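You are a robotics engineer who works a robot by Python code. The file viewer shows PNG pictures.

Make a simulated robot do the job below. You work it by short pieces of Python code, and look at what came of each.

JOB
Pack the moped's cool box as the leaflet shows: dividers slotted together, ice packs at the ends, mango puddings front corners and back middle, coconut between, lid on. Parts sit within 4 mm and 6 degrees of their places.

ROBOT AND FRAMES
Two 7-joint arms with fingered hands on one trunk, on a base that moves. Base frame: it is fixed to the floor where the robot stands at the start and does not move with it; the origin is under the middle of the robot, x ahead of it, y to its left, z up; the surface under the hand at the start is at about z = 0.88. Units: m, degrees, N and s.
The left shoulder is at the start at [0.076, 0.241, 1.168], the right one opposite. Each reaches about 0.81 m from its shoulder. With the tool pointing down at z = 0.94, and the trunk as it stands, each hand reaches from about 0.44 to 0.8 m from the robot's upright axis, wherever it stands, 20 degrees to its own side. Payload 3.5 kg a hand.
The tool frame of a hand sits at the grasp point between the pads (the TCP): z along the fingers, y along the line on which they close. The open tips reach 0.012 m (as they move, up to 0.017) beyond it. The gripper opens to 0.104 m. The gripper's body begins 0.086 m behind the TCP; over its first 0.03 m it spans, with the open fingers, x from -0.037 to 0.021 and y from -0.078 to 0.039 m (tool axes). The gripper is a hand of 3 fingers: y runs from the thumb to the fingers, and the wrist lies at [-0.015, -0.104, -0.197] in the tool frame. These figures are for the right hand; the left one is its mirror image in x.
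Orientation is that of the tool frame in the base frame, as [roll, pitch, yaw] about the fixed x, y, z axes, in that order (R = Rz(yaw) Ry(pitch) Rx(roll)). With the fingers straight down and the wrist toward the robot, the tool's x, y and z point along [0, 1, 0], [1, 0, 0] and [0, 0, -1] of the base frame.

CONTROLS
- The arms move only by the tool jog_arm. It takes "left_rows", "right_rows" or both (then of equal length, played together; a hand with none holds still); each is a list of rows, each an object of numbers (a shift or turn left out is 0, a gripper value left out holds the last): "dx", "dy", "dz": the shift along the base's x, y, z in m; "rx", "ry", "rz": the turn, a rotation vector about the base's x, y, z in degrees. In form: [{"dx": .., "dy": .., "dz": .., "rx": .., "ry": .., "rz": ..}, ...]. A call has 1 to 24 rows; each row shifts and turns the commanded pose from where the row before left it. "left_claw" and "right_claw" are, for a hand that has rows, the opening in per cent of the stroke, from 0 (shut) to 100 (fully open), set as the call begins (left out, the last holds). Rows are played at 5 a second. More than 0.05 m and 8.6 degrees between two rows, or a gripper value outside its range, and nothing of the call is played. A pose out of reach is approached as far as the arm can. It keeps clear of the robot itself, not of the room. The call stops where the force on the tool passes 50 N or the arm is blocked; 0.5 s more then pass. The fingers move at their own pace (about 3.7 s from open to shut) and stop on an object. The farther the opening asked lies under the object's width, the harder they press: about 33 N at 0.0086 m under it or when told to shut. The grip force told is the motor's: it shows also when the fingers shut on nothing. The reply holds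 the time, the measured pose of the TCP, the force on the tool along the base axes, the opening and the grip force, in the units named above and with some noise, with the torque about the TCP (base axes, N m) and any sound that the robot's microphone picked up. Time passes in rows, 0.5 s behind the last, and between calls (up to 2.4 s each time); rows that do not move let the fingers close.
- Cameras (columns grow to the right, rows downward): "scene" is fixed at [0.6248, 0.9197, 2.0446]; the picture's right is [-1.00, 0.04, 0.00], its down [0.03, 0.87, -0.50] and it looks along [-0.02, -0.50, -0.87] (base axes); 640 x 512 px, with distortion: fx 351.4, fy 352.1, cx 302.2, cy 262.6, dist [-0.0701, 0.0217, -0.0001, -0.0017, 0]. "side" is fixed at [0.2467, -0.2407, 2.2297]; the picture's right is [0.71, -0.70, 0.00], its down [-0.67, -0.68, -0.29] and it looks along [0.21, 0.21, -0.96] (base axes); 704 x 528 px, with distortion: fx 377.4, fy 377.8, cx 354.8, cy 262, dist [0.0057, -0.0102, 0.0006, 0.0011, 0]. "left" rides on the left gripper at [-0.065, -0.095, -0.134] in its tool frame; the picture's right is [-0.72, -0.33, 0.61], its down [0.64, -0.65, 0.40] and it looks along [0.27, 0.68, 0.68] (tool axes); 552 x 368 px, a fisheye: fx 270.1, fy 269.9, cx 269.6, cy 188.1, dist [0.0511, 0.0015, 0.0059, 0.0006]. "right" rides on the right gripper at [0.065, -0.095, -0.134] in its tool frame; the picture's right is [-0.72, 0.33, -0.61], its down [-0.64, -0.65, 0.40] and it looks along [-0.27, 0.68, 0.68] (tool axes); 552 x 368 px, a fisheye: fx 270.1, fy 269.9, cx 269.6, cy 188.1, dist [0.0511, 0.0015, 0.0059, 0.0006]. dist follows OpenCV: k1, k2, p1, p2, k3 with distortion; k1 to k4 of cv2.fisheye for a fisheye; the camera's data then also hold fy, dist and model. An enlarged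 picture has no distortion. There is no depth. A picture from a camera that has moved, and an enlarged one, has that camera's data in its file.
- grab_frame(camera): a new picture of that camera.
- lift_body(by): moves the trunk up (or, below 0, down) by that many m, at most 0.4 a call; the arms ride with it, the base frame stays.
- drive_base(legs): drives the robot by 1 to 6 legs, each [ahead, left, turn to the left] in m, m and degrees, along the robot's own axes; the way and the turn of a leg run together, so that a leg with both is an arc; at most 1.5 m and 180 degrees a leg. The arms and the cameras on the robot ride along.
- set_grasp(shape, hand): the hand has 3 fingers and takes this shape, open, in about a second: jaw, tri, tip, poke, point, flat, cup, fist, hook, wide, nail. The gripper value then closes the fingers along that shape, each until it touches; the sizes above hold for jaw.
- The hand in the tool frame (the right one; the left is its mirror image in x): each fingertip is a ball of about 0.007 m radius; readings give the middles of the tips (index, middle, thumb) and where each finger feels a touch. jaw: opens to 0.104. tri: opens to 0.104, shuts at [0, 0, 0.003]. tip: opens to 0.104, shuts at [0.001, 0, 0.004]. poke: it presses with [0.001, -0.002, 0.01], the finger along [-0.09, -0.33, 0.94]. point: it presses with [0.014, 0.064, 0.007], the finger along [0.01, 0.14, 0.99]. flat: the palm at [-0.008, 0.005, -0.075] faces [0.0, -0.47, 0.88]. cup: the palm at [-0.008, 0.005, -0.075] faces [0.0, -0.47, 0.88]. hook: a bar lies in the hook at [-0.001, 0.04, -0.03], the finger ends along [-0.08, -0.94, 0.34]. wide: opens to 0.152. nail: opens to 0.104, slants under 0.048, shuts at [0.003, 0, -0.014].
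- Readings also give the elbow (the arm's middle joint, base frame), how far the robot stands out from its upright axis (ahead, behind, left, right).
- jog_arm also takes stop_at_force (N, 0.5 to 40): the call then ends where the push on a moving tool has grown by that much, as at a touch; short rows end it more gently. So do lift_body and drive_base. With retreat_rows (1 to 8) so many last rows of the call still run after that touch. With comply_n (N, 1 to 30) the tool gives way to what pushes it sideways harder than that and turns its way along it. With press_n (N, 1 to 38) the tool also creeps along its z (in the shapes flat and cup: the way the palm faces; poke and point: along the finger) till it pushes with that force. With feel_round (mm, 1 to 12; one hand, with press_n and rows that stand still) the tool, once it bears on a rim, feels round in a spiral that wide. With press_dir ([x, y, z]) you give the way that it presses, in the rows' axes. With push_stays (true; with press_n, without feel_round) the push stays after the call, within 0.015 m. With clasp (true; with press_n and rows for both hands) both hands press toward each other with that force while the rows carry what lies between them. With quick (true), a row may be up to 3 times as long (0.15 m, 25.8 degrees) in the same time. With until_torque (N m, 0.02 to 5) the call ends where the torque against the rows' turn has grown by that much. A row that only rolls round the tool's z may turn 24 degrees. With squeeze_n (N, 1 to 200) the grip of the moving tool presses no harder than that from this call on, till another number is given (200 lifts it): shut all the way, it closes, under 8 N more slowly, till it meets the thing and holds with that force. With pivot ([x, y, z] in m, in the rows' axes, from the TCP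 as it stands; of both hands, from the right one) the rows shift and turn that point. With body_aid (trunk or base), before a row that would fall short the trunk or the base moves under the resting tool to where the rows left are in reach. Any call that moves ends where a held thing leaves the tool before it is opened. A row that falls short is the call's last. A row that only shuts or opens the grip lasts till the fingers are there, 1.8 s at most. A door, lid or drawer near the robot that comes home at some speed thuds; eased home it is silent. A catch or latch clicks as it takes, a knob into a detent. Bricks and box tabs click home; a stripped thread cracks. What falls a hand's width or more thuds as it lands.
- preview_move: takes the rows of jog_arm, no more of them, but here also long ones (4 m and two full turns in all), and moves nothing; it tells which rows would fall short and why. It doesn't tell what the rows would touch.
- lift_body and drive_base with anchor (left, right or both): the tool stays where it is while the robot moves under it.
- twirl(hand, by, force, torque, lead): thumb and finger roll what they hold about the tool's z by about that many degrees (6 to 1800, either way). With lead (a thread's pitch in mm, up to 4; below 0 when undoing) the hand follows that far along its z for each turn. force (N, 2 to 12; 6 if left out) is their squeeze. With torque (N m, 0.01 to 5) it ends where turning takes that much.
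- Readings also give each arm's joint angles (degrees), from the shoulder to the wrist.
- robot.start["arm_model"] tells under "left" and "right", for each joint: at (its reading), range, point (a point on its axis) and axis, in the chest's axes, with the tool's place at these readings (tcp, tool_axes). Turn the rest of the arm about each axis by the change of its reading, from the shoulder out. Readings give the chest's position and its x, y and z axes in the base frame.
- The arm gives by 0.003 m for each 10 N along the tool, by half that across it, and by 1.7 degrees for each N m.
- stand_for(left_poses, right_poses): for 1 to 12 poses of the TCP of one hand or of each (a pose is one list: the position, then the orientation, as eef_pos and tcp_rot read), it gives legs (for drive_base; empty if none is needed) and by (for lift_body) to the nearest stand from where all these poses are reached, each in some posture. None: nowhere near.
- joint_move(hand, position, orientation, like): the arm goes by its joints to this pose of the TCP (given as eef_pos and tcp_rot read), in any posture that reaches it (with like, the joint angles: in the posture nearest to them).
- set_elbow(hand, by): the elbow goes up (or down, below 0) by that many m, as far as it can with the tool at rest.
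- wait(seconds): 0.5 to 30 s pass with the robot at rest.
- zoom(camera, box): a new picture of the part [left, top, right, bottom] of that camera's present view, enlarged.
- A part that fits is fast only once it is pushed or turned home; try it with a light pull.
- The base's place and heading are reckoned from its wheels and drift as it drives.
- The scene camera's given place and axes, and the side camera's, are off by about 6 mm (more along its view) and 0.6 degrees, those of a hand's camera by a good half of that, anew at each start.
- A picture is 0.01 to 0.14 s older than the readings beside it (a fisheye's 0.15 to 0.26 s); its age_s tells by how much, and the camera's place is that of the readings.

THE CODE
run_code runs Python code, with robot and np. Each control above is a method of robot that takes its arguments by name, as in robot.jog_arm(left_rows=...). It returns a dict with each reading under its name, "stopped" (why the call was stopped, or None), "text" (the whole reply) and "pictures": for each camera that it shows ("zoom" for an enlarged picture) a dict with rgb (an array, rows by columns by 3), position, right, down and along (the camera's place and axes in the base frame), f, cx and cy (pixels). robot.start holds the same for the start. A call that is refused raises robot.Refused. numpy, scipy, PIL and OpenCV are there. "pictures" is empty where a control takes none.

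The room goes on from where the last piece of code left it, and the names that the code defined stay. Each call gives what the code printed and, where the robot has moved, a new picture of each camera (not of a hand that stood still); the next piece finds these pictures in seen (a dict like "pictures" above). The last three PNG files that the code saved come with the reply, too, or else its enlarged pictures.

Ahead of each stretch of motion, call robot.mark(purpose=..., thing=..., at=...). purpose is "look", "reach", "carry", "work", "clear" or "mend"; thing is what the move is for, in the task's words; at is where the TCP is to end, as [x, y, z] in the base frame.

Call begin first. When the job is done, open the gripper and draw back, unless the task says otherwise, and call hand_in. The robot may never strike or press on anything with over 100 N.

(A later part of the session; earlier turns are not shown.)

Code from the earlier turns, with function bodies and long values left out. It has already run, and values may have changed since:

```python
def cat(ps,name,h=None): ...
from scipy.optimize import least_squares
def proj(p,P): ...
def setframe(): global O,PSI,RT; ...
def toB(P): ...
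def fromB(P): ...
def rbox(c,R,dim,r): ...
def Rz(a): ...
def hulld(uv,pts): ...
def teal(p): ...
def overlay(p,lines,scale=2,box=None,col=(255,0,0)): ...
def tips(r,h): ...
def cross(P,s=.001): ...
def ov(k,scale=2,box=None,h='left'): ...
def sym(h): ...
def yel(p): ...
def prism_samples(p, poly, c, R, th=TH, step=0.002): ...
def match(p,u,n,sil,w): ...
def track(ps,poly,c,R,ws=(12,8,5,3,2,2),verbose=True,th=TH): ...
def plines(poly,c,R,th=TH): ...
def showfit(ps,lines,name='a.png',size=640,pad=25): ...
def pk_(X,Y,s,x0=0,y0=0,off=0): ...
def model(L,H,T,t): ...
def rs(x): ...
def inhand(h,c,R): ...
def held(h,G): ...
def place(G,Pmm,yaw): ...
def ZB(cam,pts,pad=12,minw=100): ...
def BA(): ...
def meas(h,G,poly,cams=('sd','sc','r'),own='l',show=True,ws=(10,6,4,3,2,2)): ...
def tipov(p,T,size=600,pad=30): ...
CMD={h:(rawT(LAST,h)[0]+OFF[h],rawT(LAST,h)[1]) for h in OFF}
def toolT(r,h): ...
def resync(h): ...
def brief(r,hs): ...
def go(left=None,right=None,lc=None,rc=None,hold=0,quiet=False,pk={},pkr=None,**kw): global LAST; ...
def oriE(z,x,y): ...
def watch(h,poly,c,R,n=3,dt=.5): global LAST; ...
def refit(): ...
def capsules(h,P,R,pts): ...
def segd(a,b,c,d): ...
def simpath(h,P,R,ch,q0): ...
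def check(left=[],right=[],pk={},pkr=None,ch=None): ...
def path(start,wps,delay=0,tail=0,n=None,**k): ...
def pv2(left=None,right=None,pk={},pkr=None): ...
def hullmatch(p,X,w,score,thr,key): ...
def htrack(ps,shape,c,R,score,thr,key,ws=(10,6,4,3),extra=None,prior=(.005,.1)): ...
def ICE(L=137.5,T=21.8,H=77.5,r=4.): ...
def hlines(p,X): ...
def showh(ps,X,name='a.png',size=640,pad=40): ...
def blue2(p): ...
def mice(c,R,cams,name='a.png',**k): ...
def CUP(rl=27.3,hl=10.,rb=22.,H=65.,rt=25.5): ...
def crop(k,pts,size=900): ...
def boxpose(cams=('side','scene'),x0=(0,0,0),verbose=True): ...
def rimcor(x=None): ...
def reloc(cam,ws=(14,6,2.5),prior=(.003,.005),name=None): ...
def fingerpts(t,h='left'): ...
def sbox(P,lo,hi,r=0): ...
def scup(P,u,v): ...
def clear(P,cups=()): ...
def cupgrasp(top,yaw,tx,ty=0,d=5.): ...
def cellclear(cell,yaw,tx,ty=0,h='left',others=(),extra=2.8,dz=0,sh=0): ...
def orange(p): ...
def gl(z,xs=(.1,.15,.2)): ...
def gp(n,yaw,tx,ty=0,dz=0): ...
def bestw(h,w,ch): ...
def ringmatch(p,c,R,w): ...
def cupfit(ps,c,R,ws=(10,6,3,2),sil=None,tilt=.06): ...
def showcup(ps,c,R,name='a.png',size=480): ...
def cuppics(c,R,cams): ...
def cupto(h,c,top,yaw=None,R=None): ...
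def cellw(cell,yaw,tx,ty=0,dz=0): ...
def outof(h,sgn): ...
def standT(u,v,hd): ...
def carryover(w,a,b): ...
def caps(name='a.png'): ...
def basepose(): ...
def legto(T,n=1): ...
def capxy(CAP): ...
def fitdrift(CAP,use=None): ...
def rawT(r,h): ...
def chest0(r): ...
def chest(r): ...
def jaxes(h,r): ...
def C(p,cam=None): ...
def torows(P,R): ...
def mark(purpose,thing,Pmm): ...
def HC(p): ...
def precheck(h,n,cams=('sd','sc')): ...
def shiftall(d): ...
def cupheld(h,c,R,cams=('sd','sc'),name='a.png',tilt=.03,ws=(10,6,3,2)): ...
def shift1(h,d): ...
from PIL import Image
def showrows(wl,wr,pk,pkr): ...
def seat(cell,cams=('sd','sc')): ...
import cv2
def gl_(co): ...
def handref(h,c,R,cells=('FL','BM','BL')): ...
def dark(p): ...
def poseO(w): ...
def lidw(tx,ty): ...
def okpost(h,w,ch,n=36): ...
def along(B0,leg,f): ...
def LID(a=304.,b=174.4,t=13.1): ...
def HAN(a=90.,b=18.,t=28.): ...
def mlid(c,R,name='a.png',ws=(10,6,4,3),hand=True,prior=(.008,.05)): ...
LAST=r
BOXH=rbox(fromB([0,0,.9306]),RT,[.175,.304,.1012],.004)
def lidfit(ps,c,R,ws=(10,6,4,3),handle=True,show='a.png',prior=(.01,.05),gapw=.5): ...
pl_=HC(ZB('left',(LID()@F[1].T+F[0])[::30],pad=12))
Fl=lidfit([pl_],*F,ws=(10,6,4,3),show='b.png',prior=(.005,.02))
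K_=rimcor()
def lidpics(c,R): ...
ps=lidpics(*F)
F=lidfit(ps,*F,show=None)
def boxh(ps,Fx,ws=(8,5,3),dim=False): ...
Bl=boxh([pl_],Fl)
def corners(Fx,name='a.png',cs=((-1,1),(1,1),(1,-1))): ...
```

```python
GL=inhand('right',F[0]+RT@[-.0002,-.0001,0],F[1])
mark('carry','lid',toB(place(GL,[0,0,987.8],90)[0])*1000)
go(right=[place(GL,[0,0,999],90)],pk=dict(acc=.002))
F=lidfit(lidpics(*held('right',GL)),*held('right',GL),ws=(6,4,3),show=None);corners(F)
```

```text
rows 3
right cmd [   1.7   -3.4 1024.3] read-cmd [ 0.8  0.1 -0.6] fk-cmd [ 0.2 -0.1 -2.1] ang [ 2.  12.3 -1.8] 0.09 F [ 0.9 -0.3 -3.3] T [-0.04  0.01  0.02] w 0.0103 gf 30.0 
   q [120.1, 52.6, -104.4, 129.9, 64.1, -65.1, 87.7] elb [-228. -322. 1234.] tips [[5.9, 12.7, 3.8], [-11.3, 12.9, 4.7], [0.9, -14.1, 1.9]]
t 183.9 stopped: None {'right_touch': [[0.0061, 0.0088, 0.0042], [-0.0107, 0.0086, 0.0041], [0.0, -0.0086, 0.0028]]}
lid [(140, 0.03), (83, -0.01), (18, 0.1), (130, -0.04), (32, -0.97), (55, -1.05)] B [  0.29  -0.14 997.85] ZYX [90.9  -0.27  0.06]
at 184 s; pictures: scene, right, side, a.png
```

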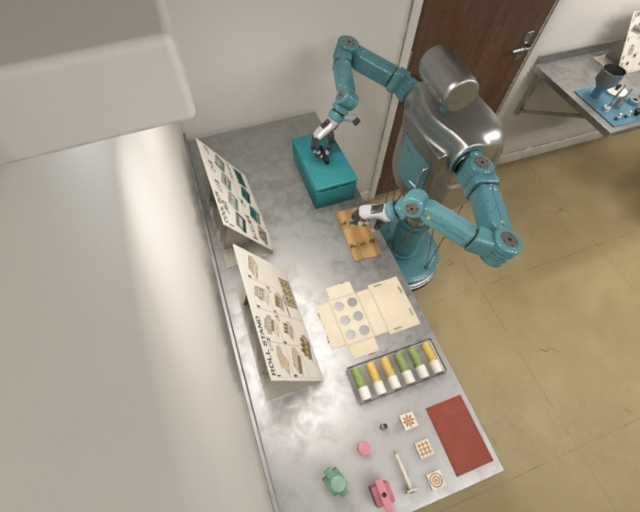

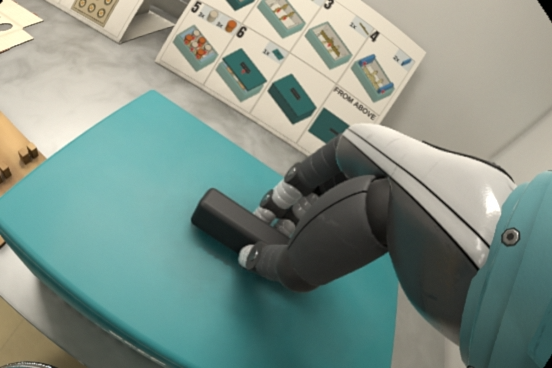

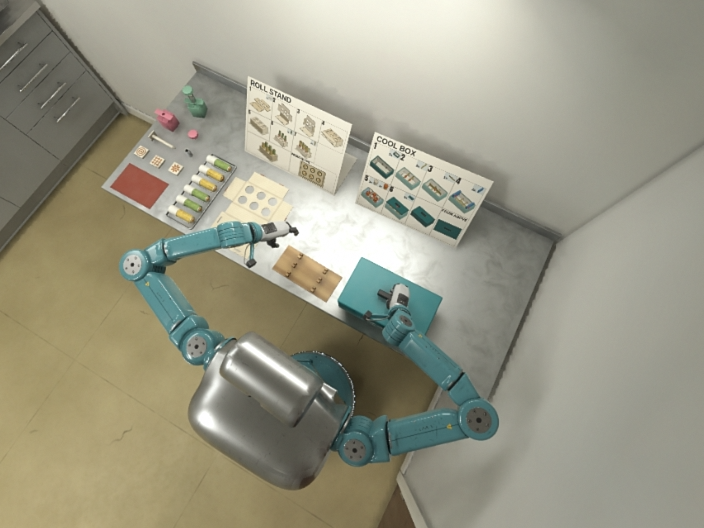

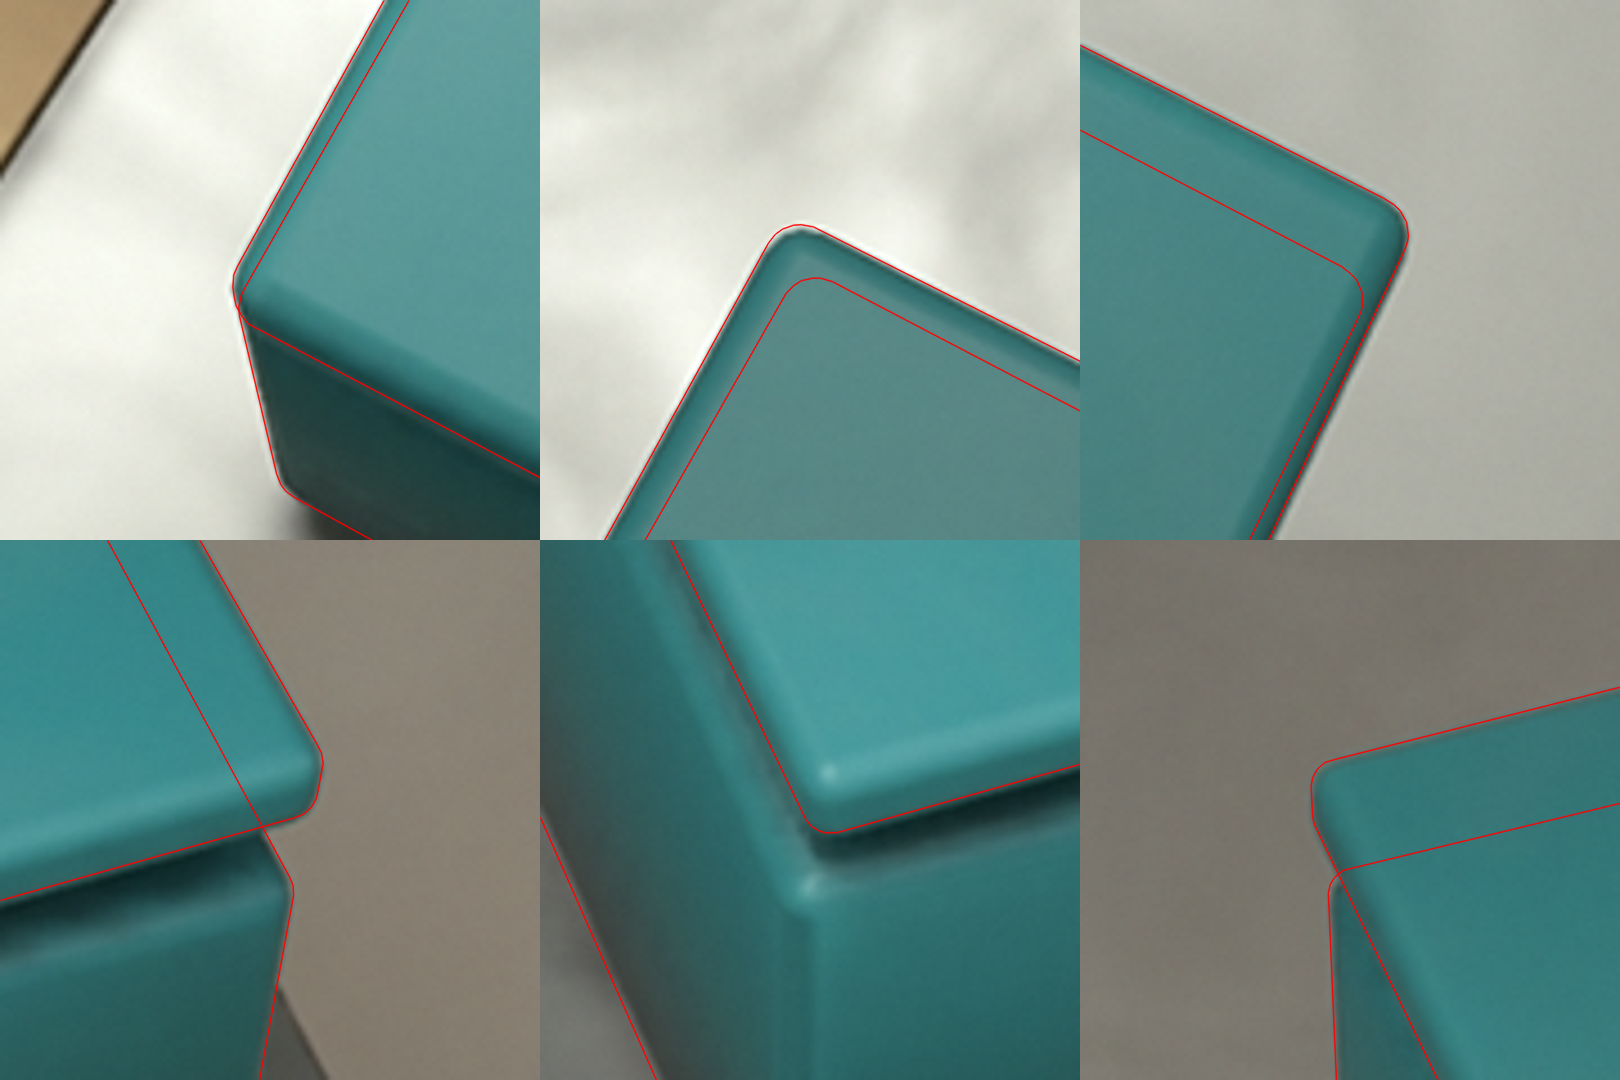

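```python
GL=inhand('right',F[0]+RT@[-.0002,0,0],F[1])
go(right=[place(GL,[0,0,997.2],90.15),place(GL,[0,0,986.5],90.15)],pk=dict(acc=.001,vmax=.002,blend=.0005),stop_at_force=7)
print([l for l in LAST['text'].split('\n') if 'sound' in l or 'click' in l])
F=lidfit(lidpics(*held('right',GL)),*held('right',GL),ws=(10,6,4,3),show=None,gapw=.05);corners(F)
```

```text
rows 6
right cmd [   1.6   -3.1 1013. ] read-cmd [0.8 0.7 1.4] fk-cmd [1.4 0.3 0.1] ang [ 1.  12.  -1.6] 0.25 F [-0.3  0.1  0.4] T [-0.04 -0.01  0.02] w 0.0103 gf 29.4 
   q [119.8, 51.8, -106.1, 130.3, 61.9, -65.2, 90.4] elb [-224. -314. 1235.] tips [[5.9, 12.7, 3.8], [-11.3, 12.9, 4.7], [0.9, -14.1, 1.9]]
t 185.4 stopped: None {'right_touch': [[0.0063, 0.0097, 0.0038], [-0.0111, 0.0076, 0.0041], [0.0001, -0.0089, 0.0037]]}
[]
lid [(121, 0.01), (79, -0.02), (19, 0.08), (129, -0.0), (30, -0.1), (27, -0.11)] B [ -0.61   0.12 988.2 ] ZYX [89.97 -0.07  0.01]
at 185 s; pictures: scene, right, side, a.png
```

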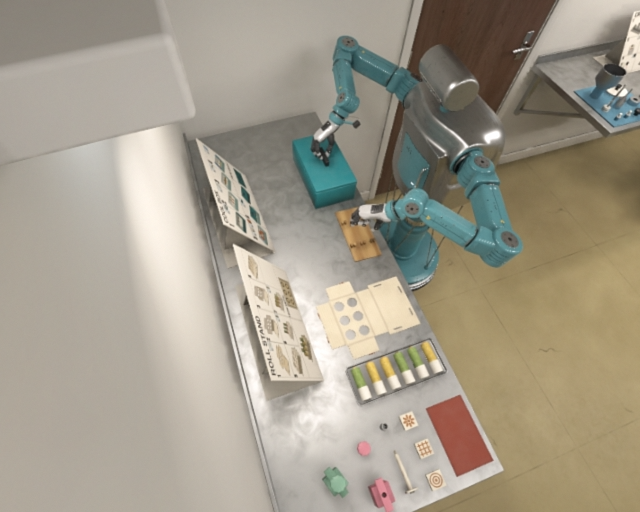

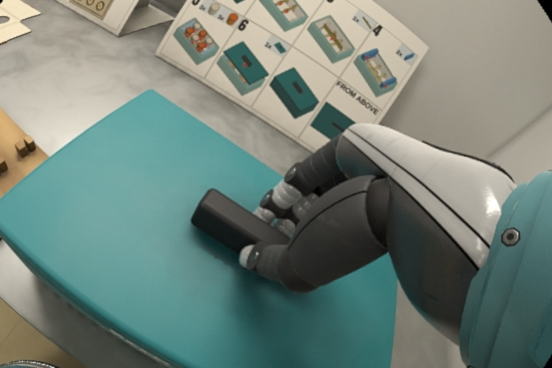

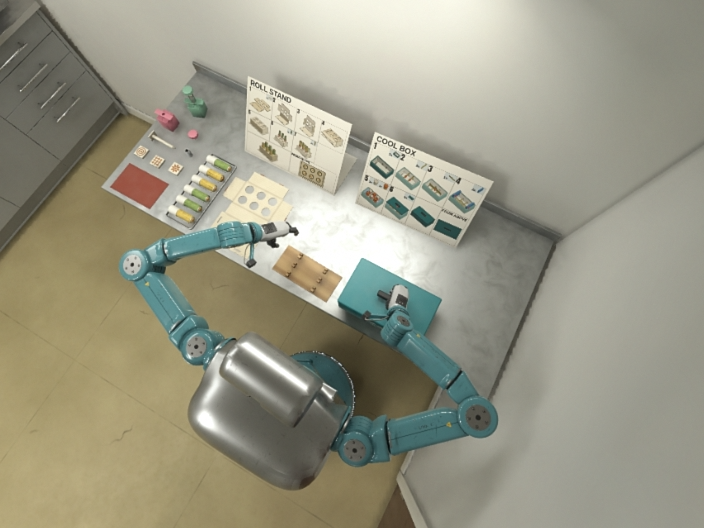

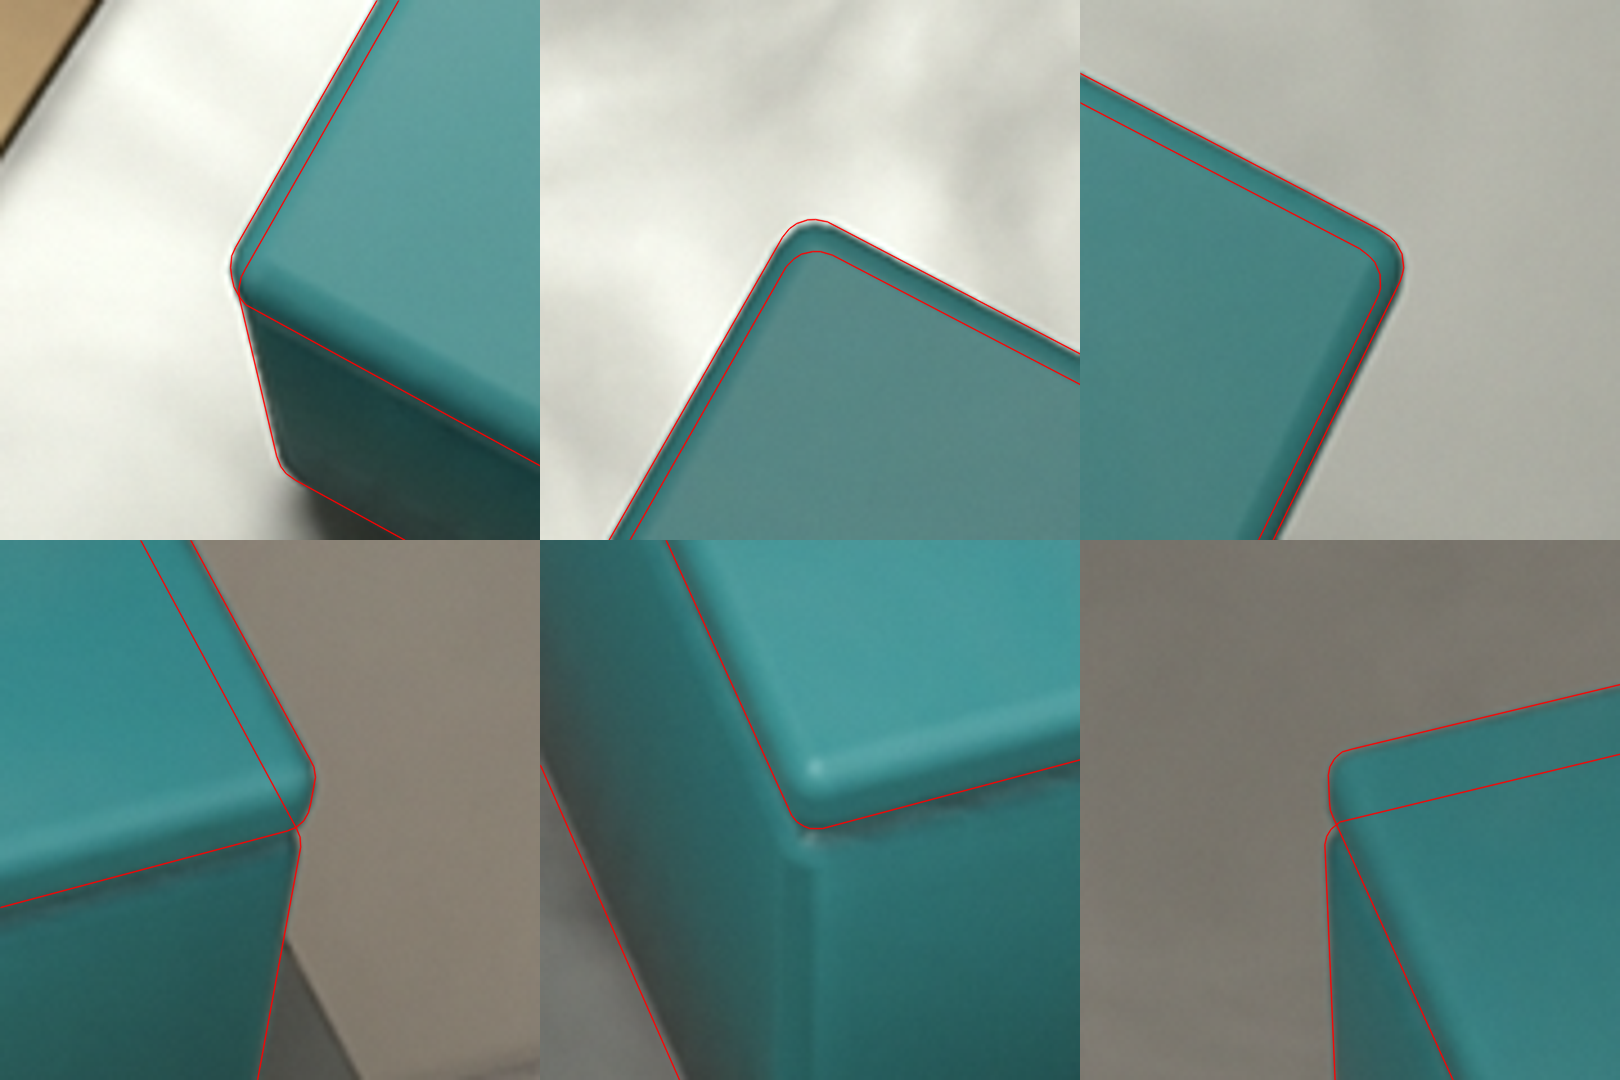

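```python
W_seat=(CMD['right'][0].copy(),CMD['right'][1].copy())
mark('work','lid',toB(W_seat[0])*1000-[0,0,1])
go(right=[],hold=4,press_n=20,press_dir=[0,0,-1])
print([l for l in LAST['text'].split('\n') if not l.startswith(('left','chest'))])
F=lidfit(lidpics(*F),*F,ws=(6,4,3),show=None,gapw=.05)
pl_=C(ZB('left',(LID()@F[1].T+F[0])[::30],pad=12));Image.fromarray(cv2.resize(pl_['rgb'],None,fx=1.6,fy=1.6)).save('a.png')
```

```text
RESYNC right [   1.5616   -3.1136 1013.0091]
rows 4
right cmd [   2.    -2.1 1013.9] read-cmd [0. 0. 0.] fk-cmd [ 0.3  1.4 -0.7] ang [ 1.2 12.3 -2.6] 0.0 F [-2.1 -1.2 11.6] T [-0.03  0.02  0.01] w 0.011 gf 30.1 
   q [119.2, 52.0, -106.1, 130.7, 60.2, -64.9, 91.0] elb [-224. -319. 1231.] tips [[5.7, 12.5, 4.9], [-11.3, 12.9, 4.7], [0.9, -14.1, 1.9]]
t 186.4 stopped: None {'right_touch': [[0.0051, 0.0085, 0.005], [-0.0108, 0.0079, 0.0026], [-0.0001, -0.0095, 0.0022]]}
['time_s: 186.4', 'right_eef_pos: [0.4977, -0.1558, 1.0149]', 'right_tcp_rot: [177.4, -12.3, 106.3]', 'right_force: [-1.3, -2.1, 16.2]', 'right_mean force: [-1.64, -1.72, 11.56]', 'right_wrist_torque: [-0.03, 0.01, 0.01]', 'right_grip_width: 0.011', 'right_finger_force: 30.1', 'right_shape: jaw', 'right_fingertips: [[0.0057, 0.0125, 0.0049], [-0.0113, 0.0129, 0.0047], [0.0009, -0.0141, 0.0019]]', 'right_touch: [[0.0051, 0.0085, 0.005], [-0.0108, 0.0079, 0.0026], [-0.0001, -0.0095, 0.0022]]', 'right_joint angles: [119.2, 52.0, -106.1, 130.7, 60.2, -64.9, 91.0]', 'right_elbow: [0.3846, -0.517, 1.2312]', "right joints allow a turn about the tool's z of: [140.0, -230.0]", 'trunk travel left (down, up): [-0.264, 0.49]', 'robot x, y, heading: [0.0001, -0.1436, 15.0]', 'stands out: [0.529, 0.24, 0.592, 0.529]']
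lid [(125, 0.06), (79, -0.02), (7, 0.08), (127, 0.0), (29, -0.1), (30, -0.11)] B [ -0.55   0.09 988.2 ] ZYX [89.98 -0.08  0.02]
at 186 s; pictures: scene, side, a.png
```

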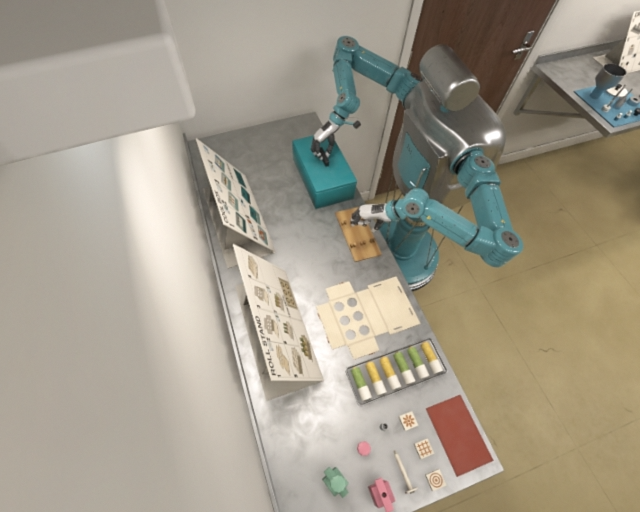

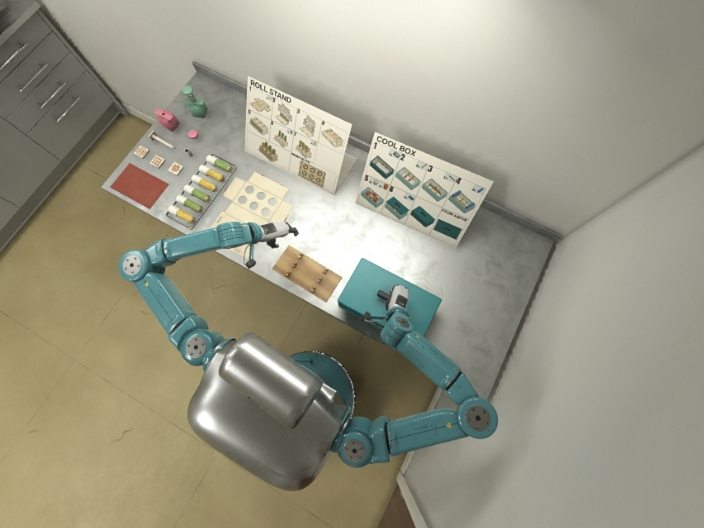

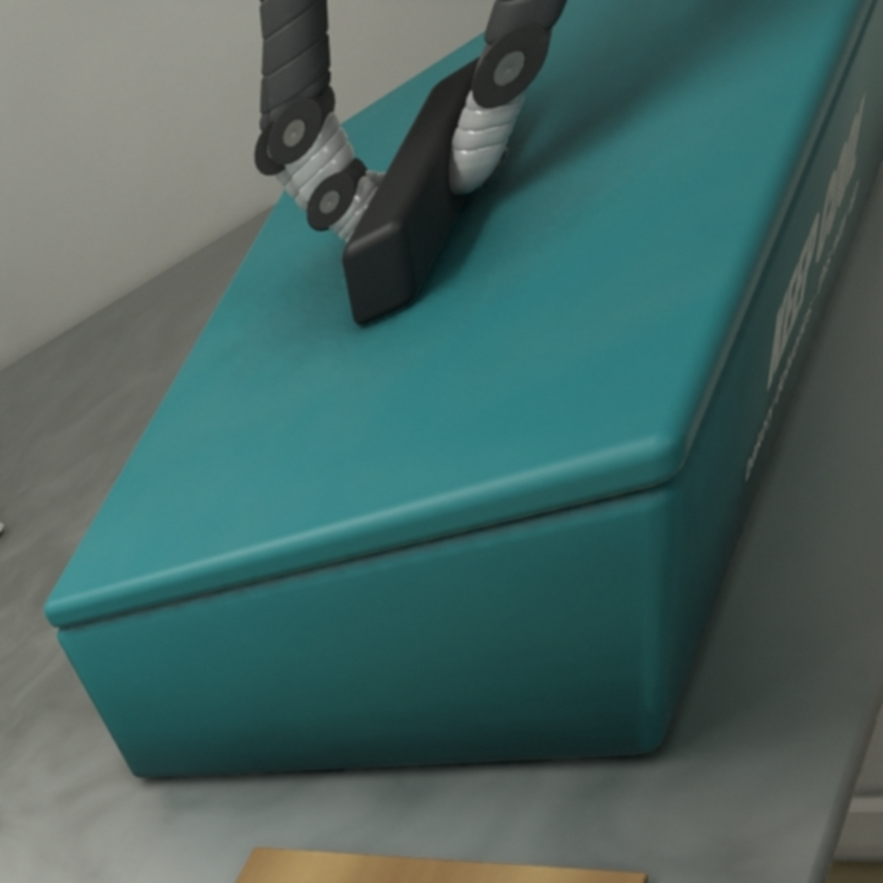

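```python
go(right=[],hold=6,press_n=30,press_dir=[0,0,-1])
print([l for l in LAST['text'].split('\n') if not l.startswith(('left','chest','right_j','right_fing'))])
F=lidfit(lidpics(*F),*F,ws=(6,4,3),show=None,gapw=.05)
P0,A0=CMD['right']
wr=[(P0+[0,0,.035],A0),(P0+RT@[.03,-.05,.115],A0)]
pv2(None,wr,dict(blend=.02));check(right=wr,pk=dict(blend=.02))
```

```text
RESYNC right [   2.0387   -2.1028 1013.9   ]
rows 6
right cmd [   2.3   -2.6 1011.5] read-cmd [0. 0. 0.] fk-cmd [0.4 0.8 1.6] ang [ 1.3 12.3 -2.9] 0.0 F [-3.8 -2.8 24.6] T [0.02 0.07 0.  ] w 0.0118 gf 29.9 
   q [118.8, 52.2, -106.0, 130.8, 59.6, -64.8, 91.1] elb [-224. -322. 1230.] tips [[5.7, 12.5, 4.9], [-11.7, 12.0, 3.4], [0.9, -14.1, 1.9]]
t 187.8 stopped: None {'right_touch': [[0.0058, 0.0082, 0.0046], [-0.0111, 0.0073, 0.002], [-0.0001, -0.0099, 0.0019]]}
['time_s: 187.8', 'right_eef_pos: [0.4981, -0.1562, 1.0125]', 'right_tcp_rot: [177.1, -12.3, 106.4]', 'right_force: [-2.4, -4.1, 26.3]', 'right_mean force: [-2.83, -3.74, 24.56]', 'right_wrist_torque: [0.0, 0.07, 0.0]', 'right_grip_width: 0.0118', 'right_shape: jaw', 'right_touch: [[0.0058, 0.0082, 0.0046], [-0.0111, 0.0073, 0.002], [-0.0001, -0.0099, 0.0019]]', 'right_elbow: [0.3853, -0.5197, 1.2299]', "right joints allow a turn about the tool's z of: [140.0, -230.0]", 'trunk travel left (down, up): [-0.264, 0.49]', 'robot x, y, heading: [0.0001, -0.1436, 15.0]', 'stands out: [0.529, 0.24, 0.592, 0.529]']
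lid [(119, 0.0), (79, 0.01), (7, 0.07), (129, -0.01), (30, -0.1), (29, -0.11)] B [ -0.54   0.16 988.19] ZYX [89.97 -0.08 -0.01]
6 ['every row is in reach']
0 gap 314 (8, 8) wall 56 margins 19 14 elbows [-298.  668. 1188.] [-209. -320. 1232.]
1 gap 314 (8, 8) wall 56 margins 19 14 elbows [-298.  668. 1188.] [-211. -320. 1237.]
2 gap 317 (8, 8) wall 55 margins 19 15 elbows [-298.  668. 1188.] [-215. -321. 1248.]
3 gap 335 (8, 8) wall 49 margins 19 18 elbows [-298.  668. 1188.] [-226. -327. 1254.]
4 gap 358 (8, 8) wall 43 margins 19 22 elbows [-298.  668. 1188.] [-235. -333. 1259.]
5 gap 374 (8, 8) wall 42 margins 19 26 elbows [-298.  668. 1188.] [-240. -334. 1262.]
6 gap 377 (0, 0) wall 41 margins 19 27 elbows [-298.  668. 1188.] [-241. -335. 1263.]
at 188 s; pictures: scene, side, 1146_zoom.png, 1148_zoom.png
```

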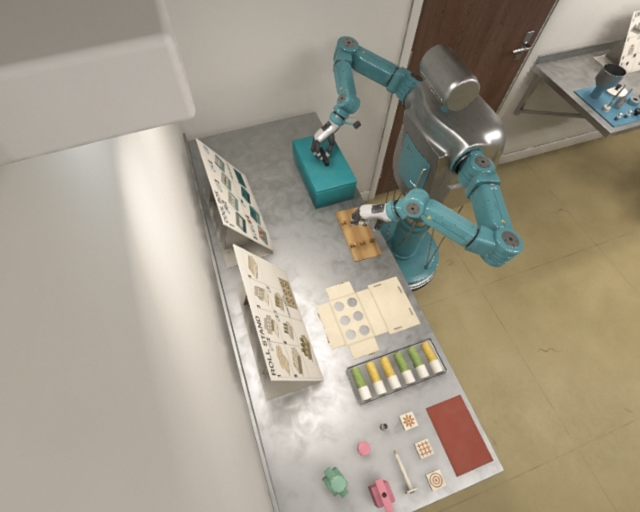

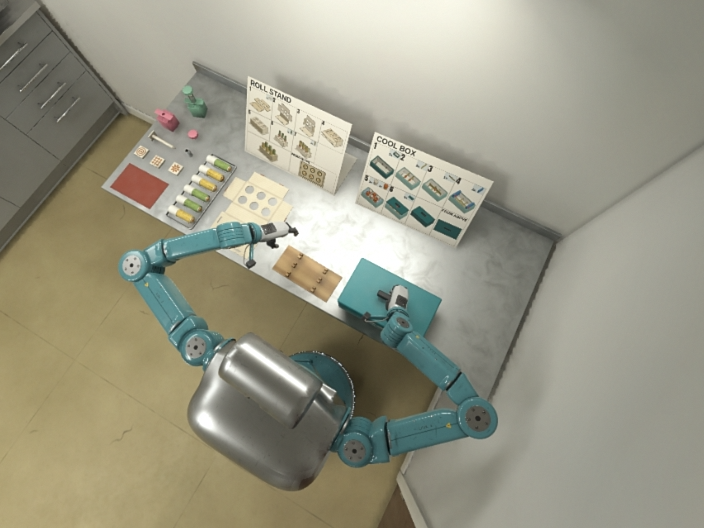

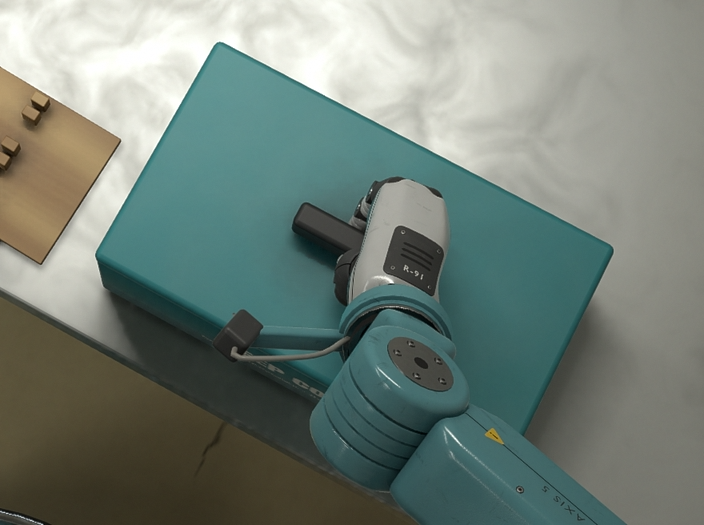

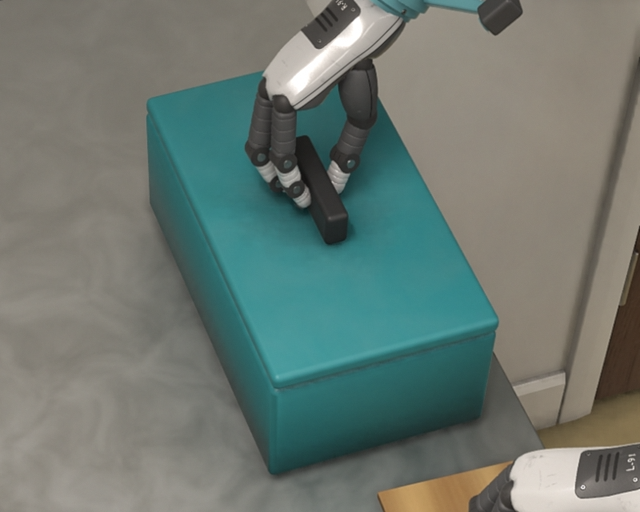

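```python
wr=[(P0+[0,0,.035],A0),(P0+RT@[.0,.03,.14],A0)];pkr=dict(blend=.02,delay=3,acc=.007)
pv2(None,wr,pkr)
mark('clear','lid',toB(wr[-1][0])*1000)
go(right=wr,rc=65,pk=pkr)
ps=lidpics(*F);F=lidfit(ps,*F,ws=(6,4,3),show=None,gapw=.05);boxh(ps,F,dim=True)
pl_=C(ZB('left',(LID()@F[1].T+F[0])[::30],pad=16));cat([p_['rgb'] for p_ in ps+[pl_]],'a.png');corners(F,'b.png')
```

```text
11 ['every row is in reach']
RESYNC right [   2.3206   27.4067 1151.5   ]
rows 11
right cmd [   2.4   27.3 1136.7] read-cmd [0. 0. 0.] fk-cmd [-0.9 -0.1  0.7] ang [ 1.1 12.  -1.8] 0.0 F [0.2 0.6 0.5] T [ 0.01  0.03 -0.01] w 0.0664 gf 0.0 
   q [131.6, 44.6, -95.2, 120.5, 83.3, -74.0, 82.8] elb [-222. -291. 1288.] tips [[6.3, 40.5, 4.4], [-11.4, 40.8, 3.7], [0.7, -41.1, 2.3]]
t 193.1 stopped: None {}
lid [(83, 0.02), (101, -0.01), (14, 0.31), (220, -0.01), (34, -0.1), (36, -0.1)] B [  0.75  -0.81 988.12] ZYX [90.07 -0.11  0.02]
box [4, 47] [-0.35 -1.31 -0.01  0.14 -0.45  0.03] 0.23
at 193 s; pictures: scene, right, side, a.png, b.png
```

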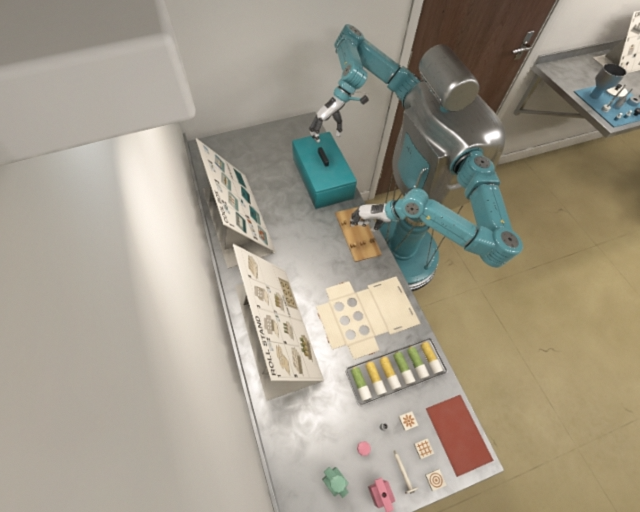

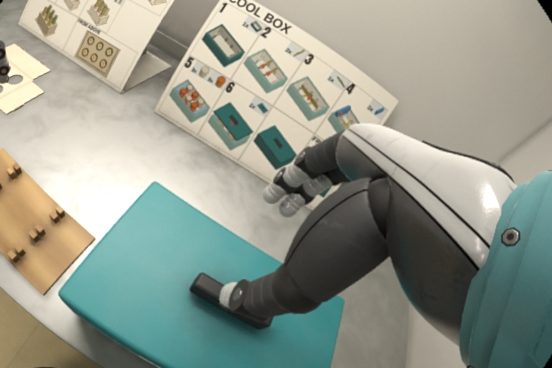

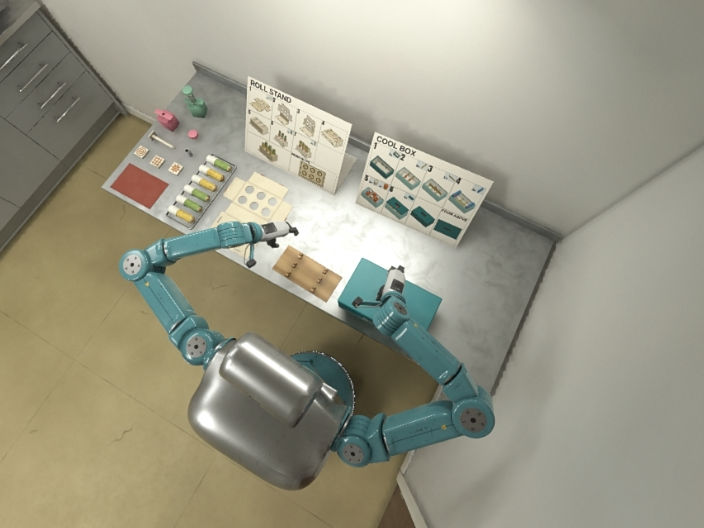

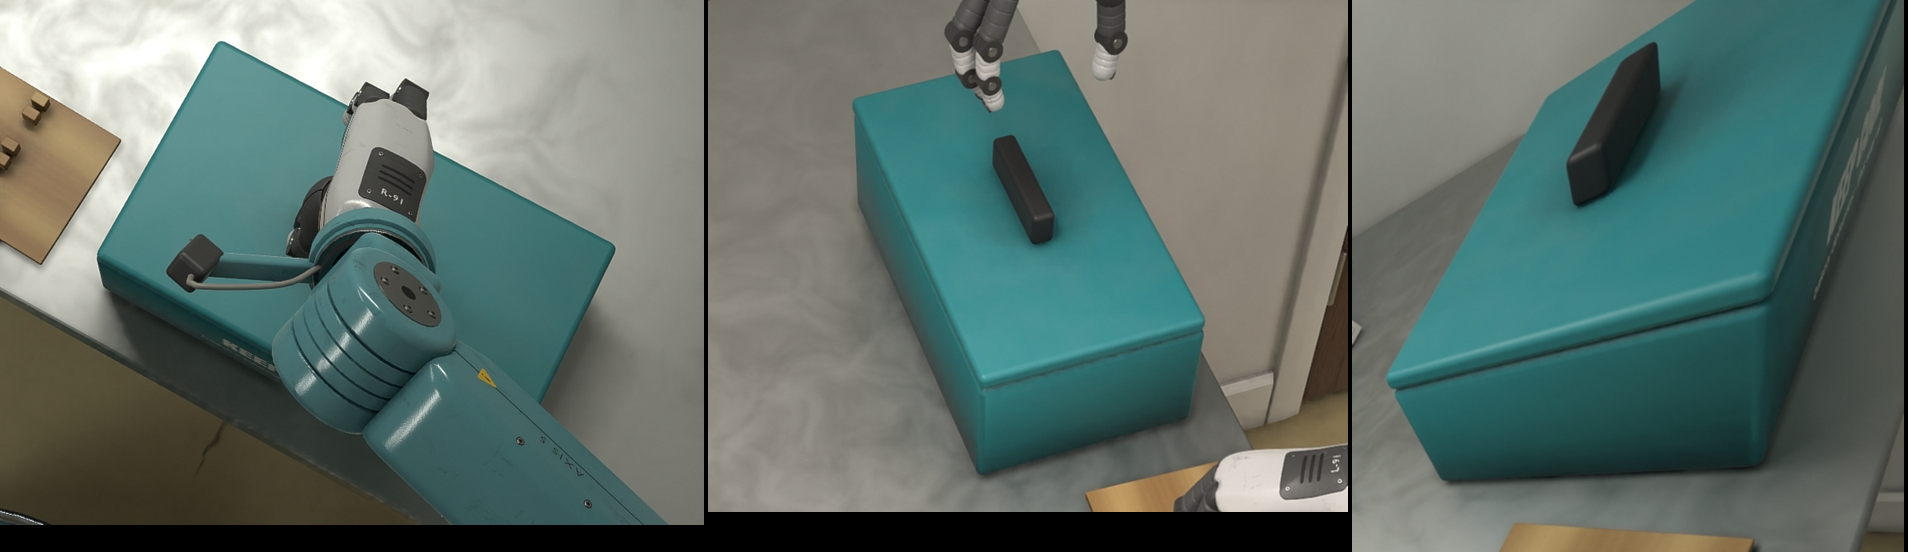

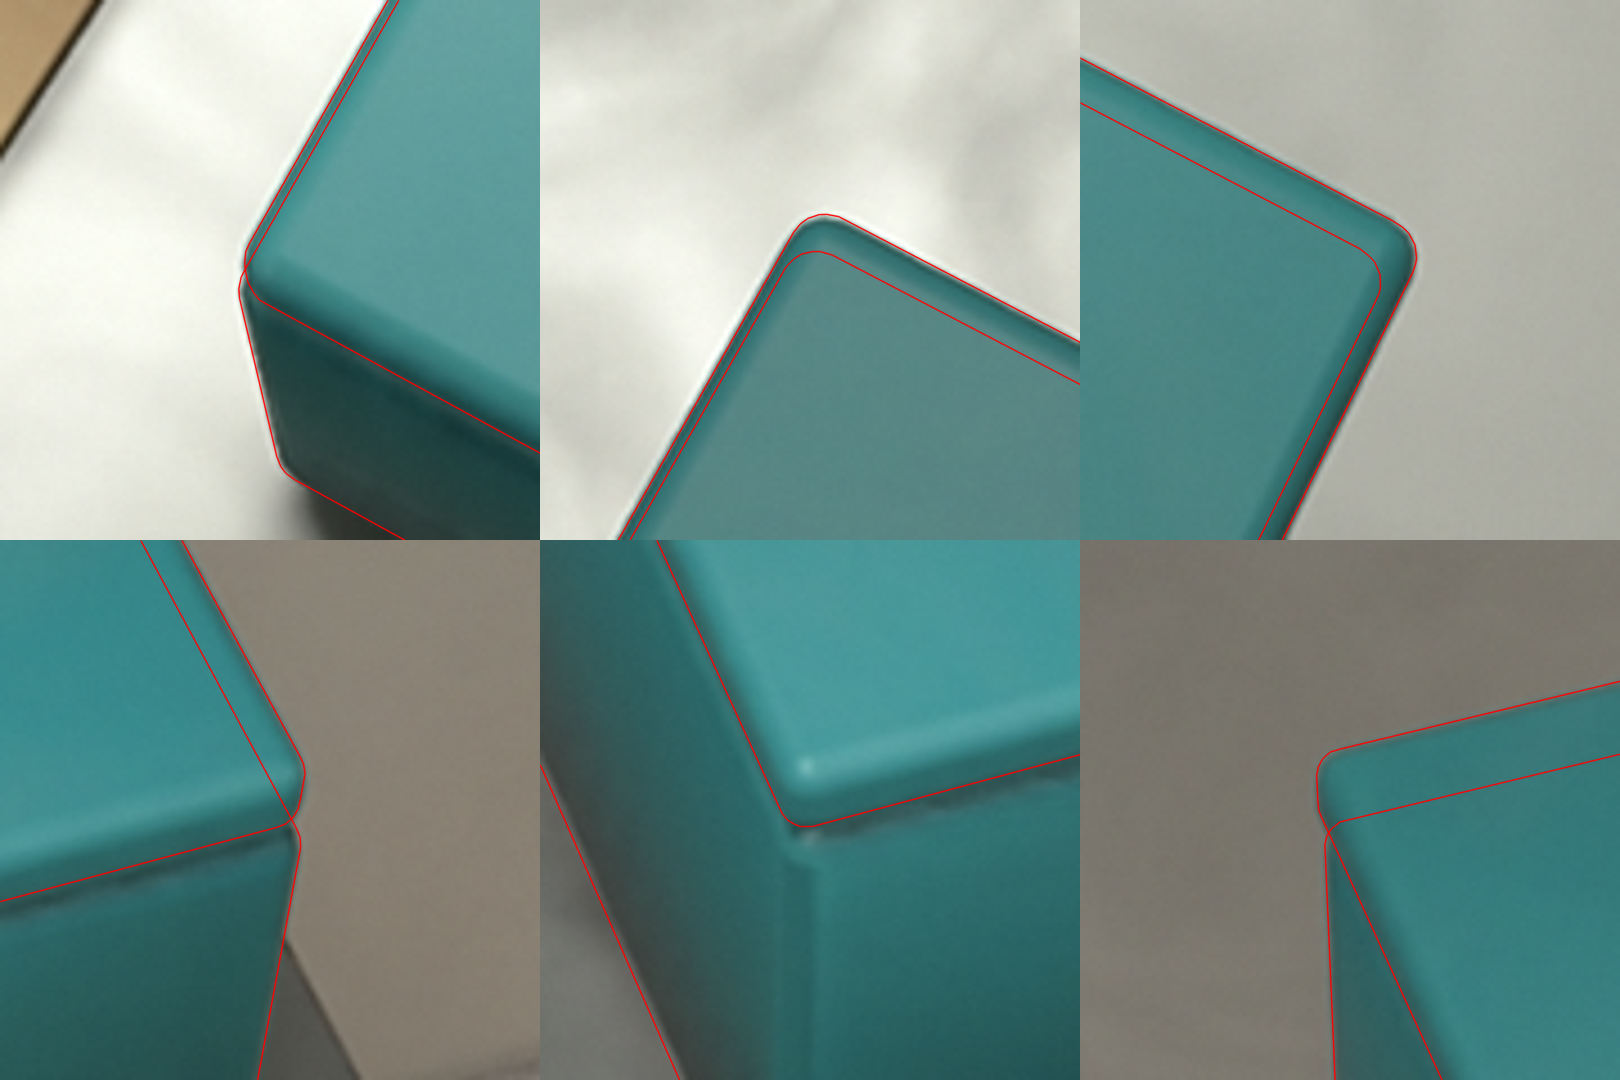

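```python
s0=robot.start['pictures'];now={k:robot.grab_frame(camera=k)['pictures'][k]['rgb'] for k in('side','scene')}
up=lambda a,s:cv2.resize(a,None,fx=s,fy=s,interpolation=cv2.INTER_CUBIC)
Image.fromarray(np.hstack([up(s0['scene']['rgb'][90:512,170:520],2.6),up(now['scene'][90:512,170:520],2.6)])).save('a.png')
Image.fromarray(np.hstack([up(s0['side']['rgb'][50:410,90:570],2),up(now['side'][50:410,90:570],2)])).save('b.png')
```

```text
at 193 s; pictures: a.png, b.png
```

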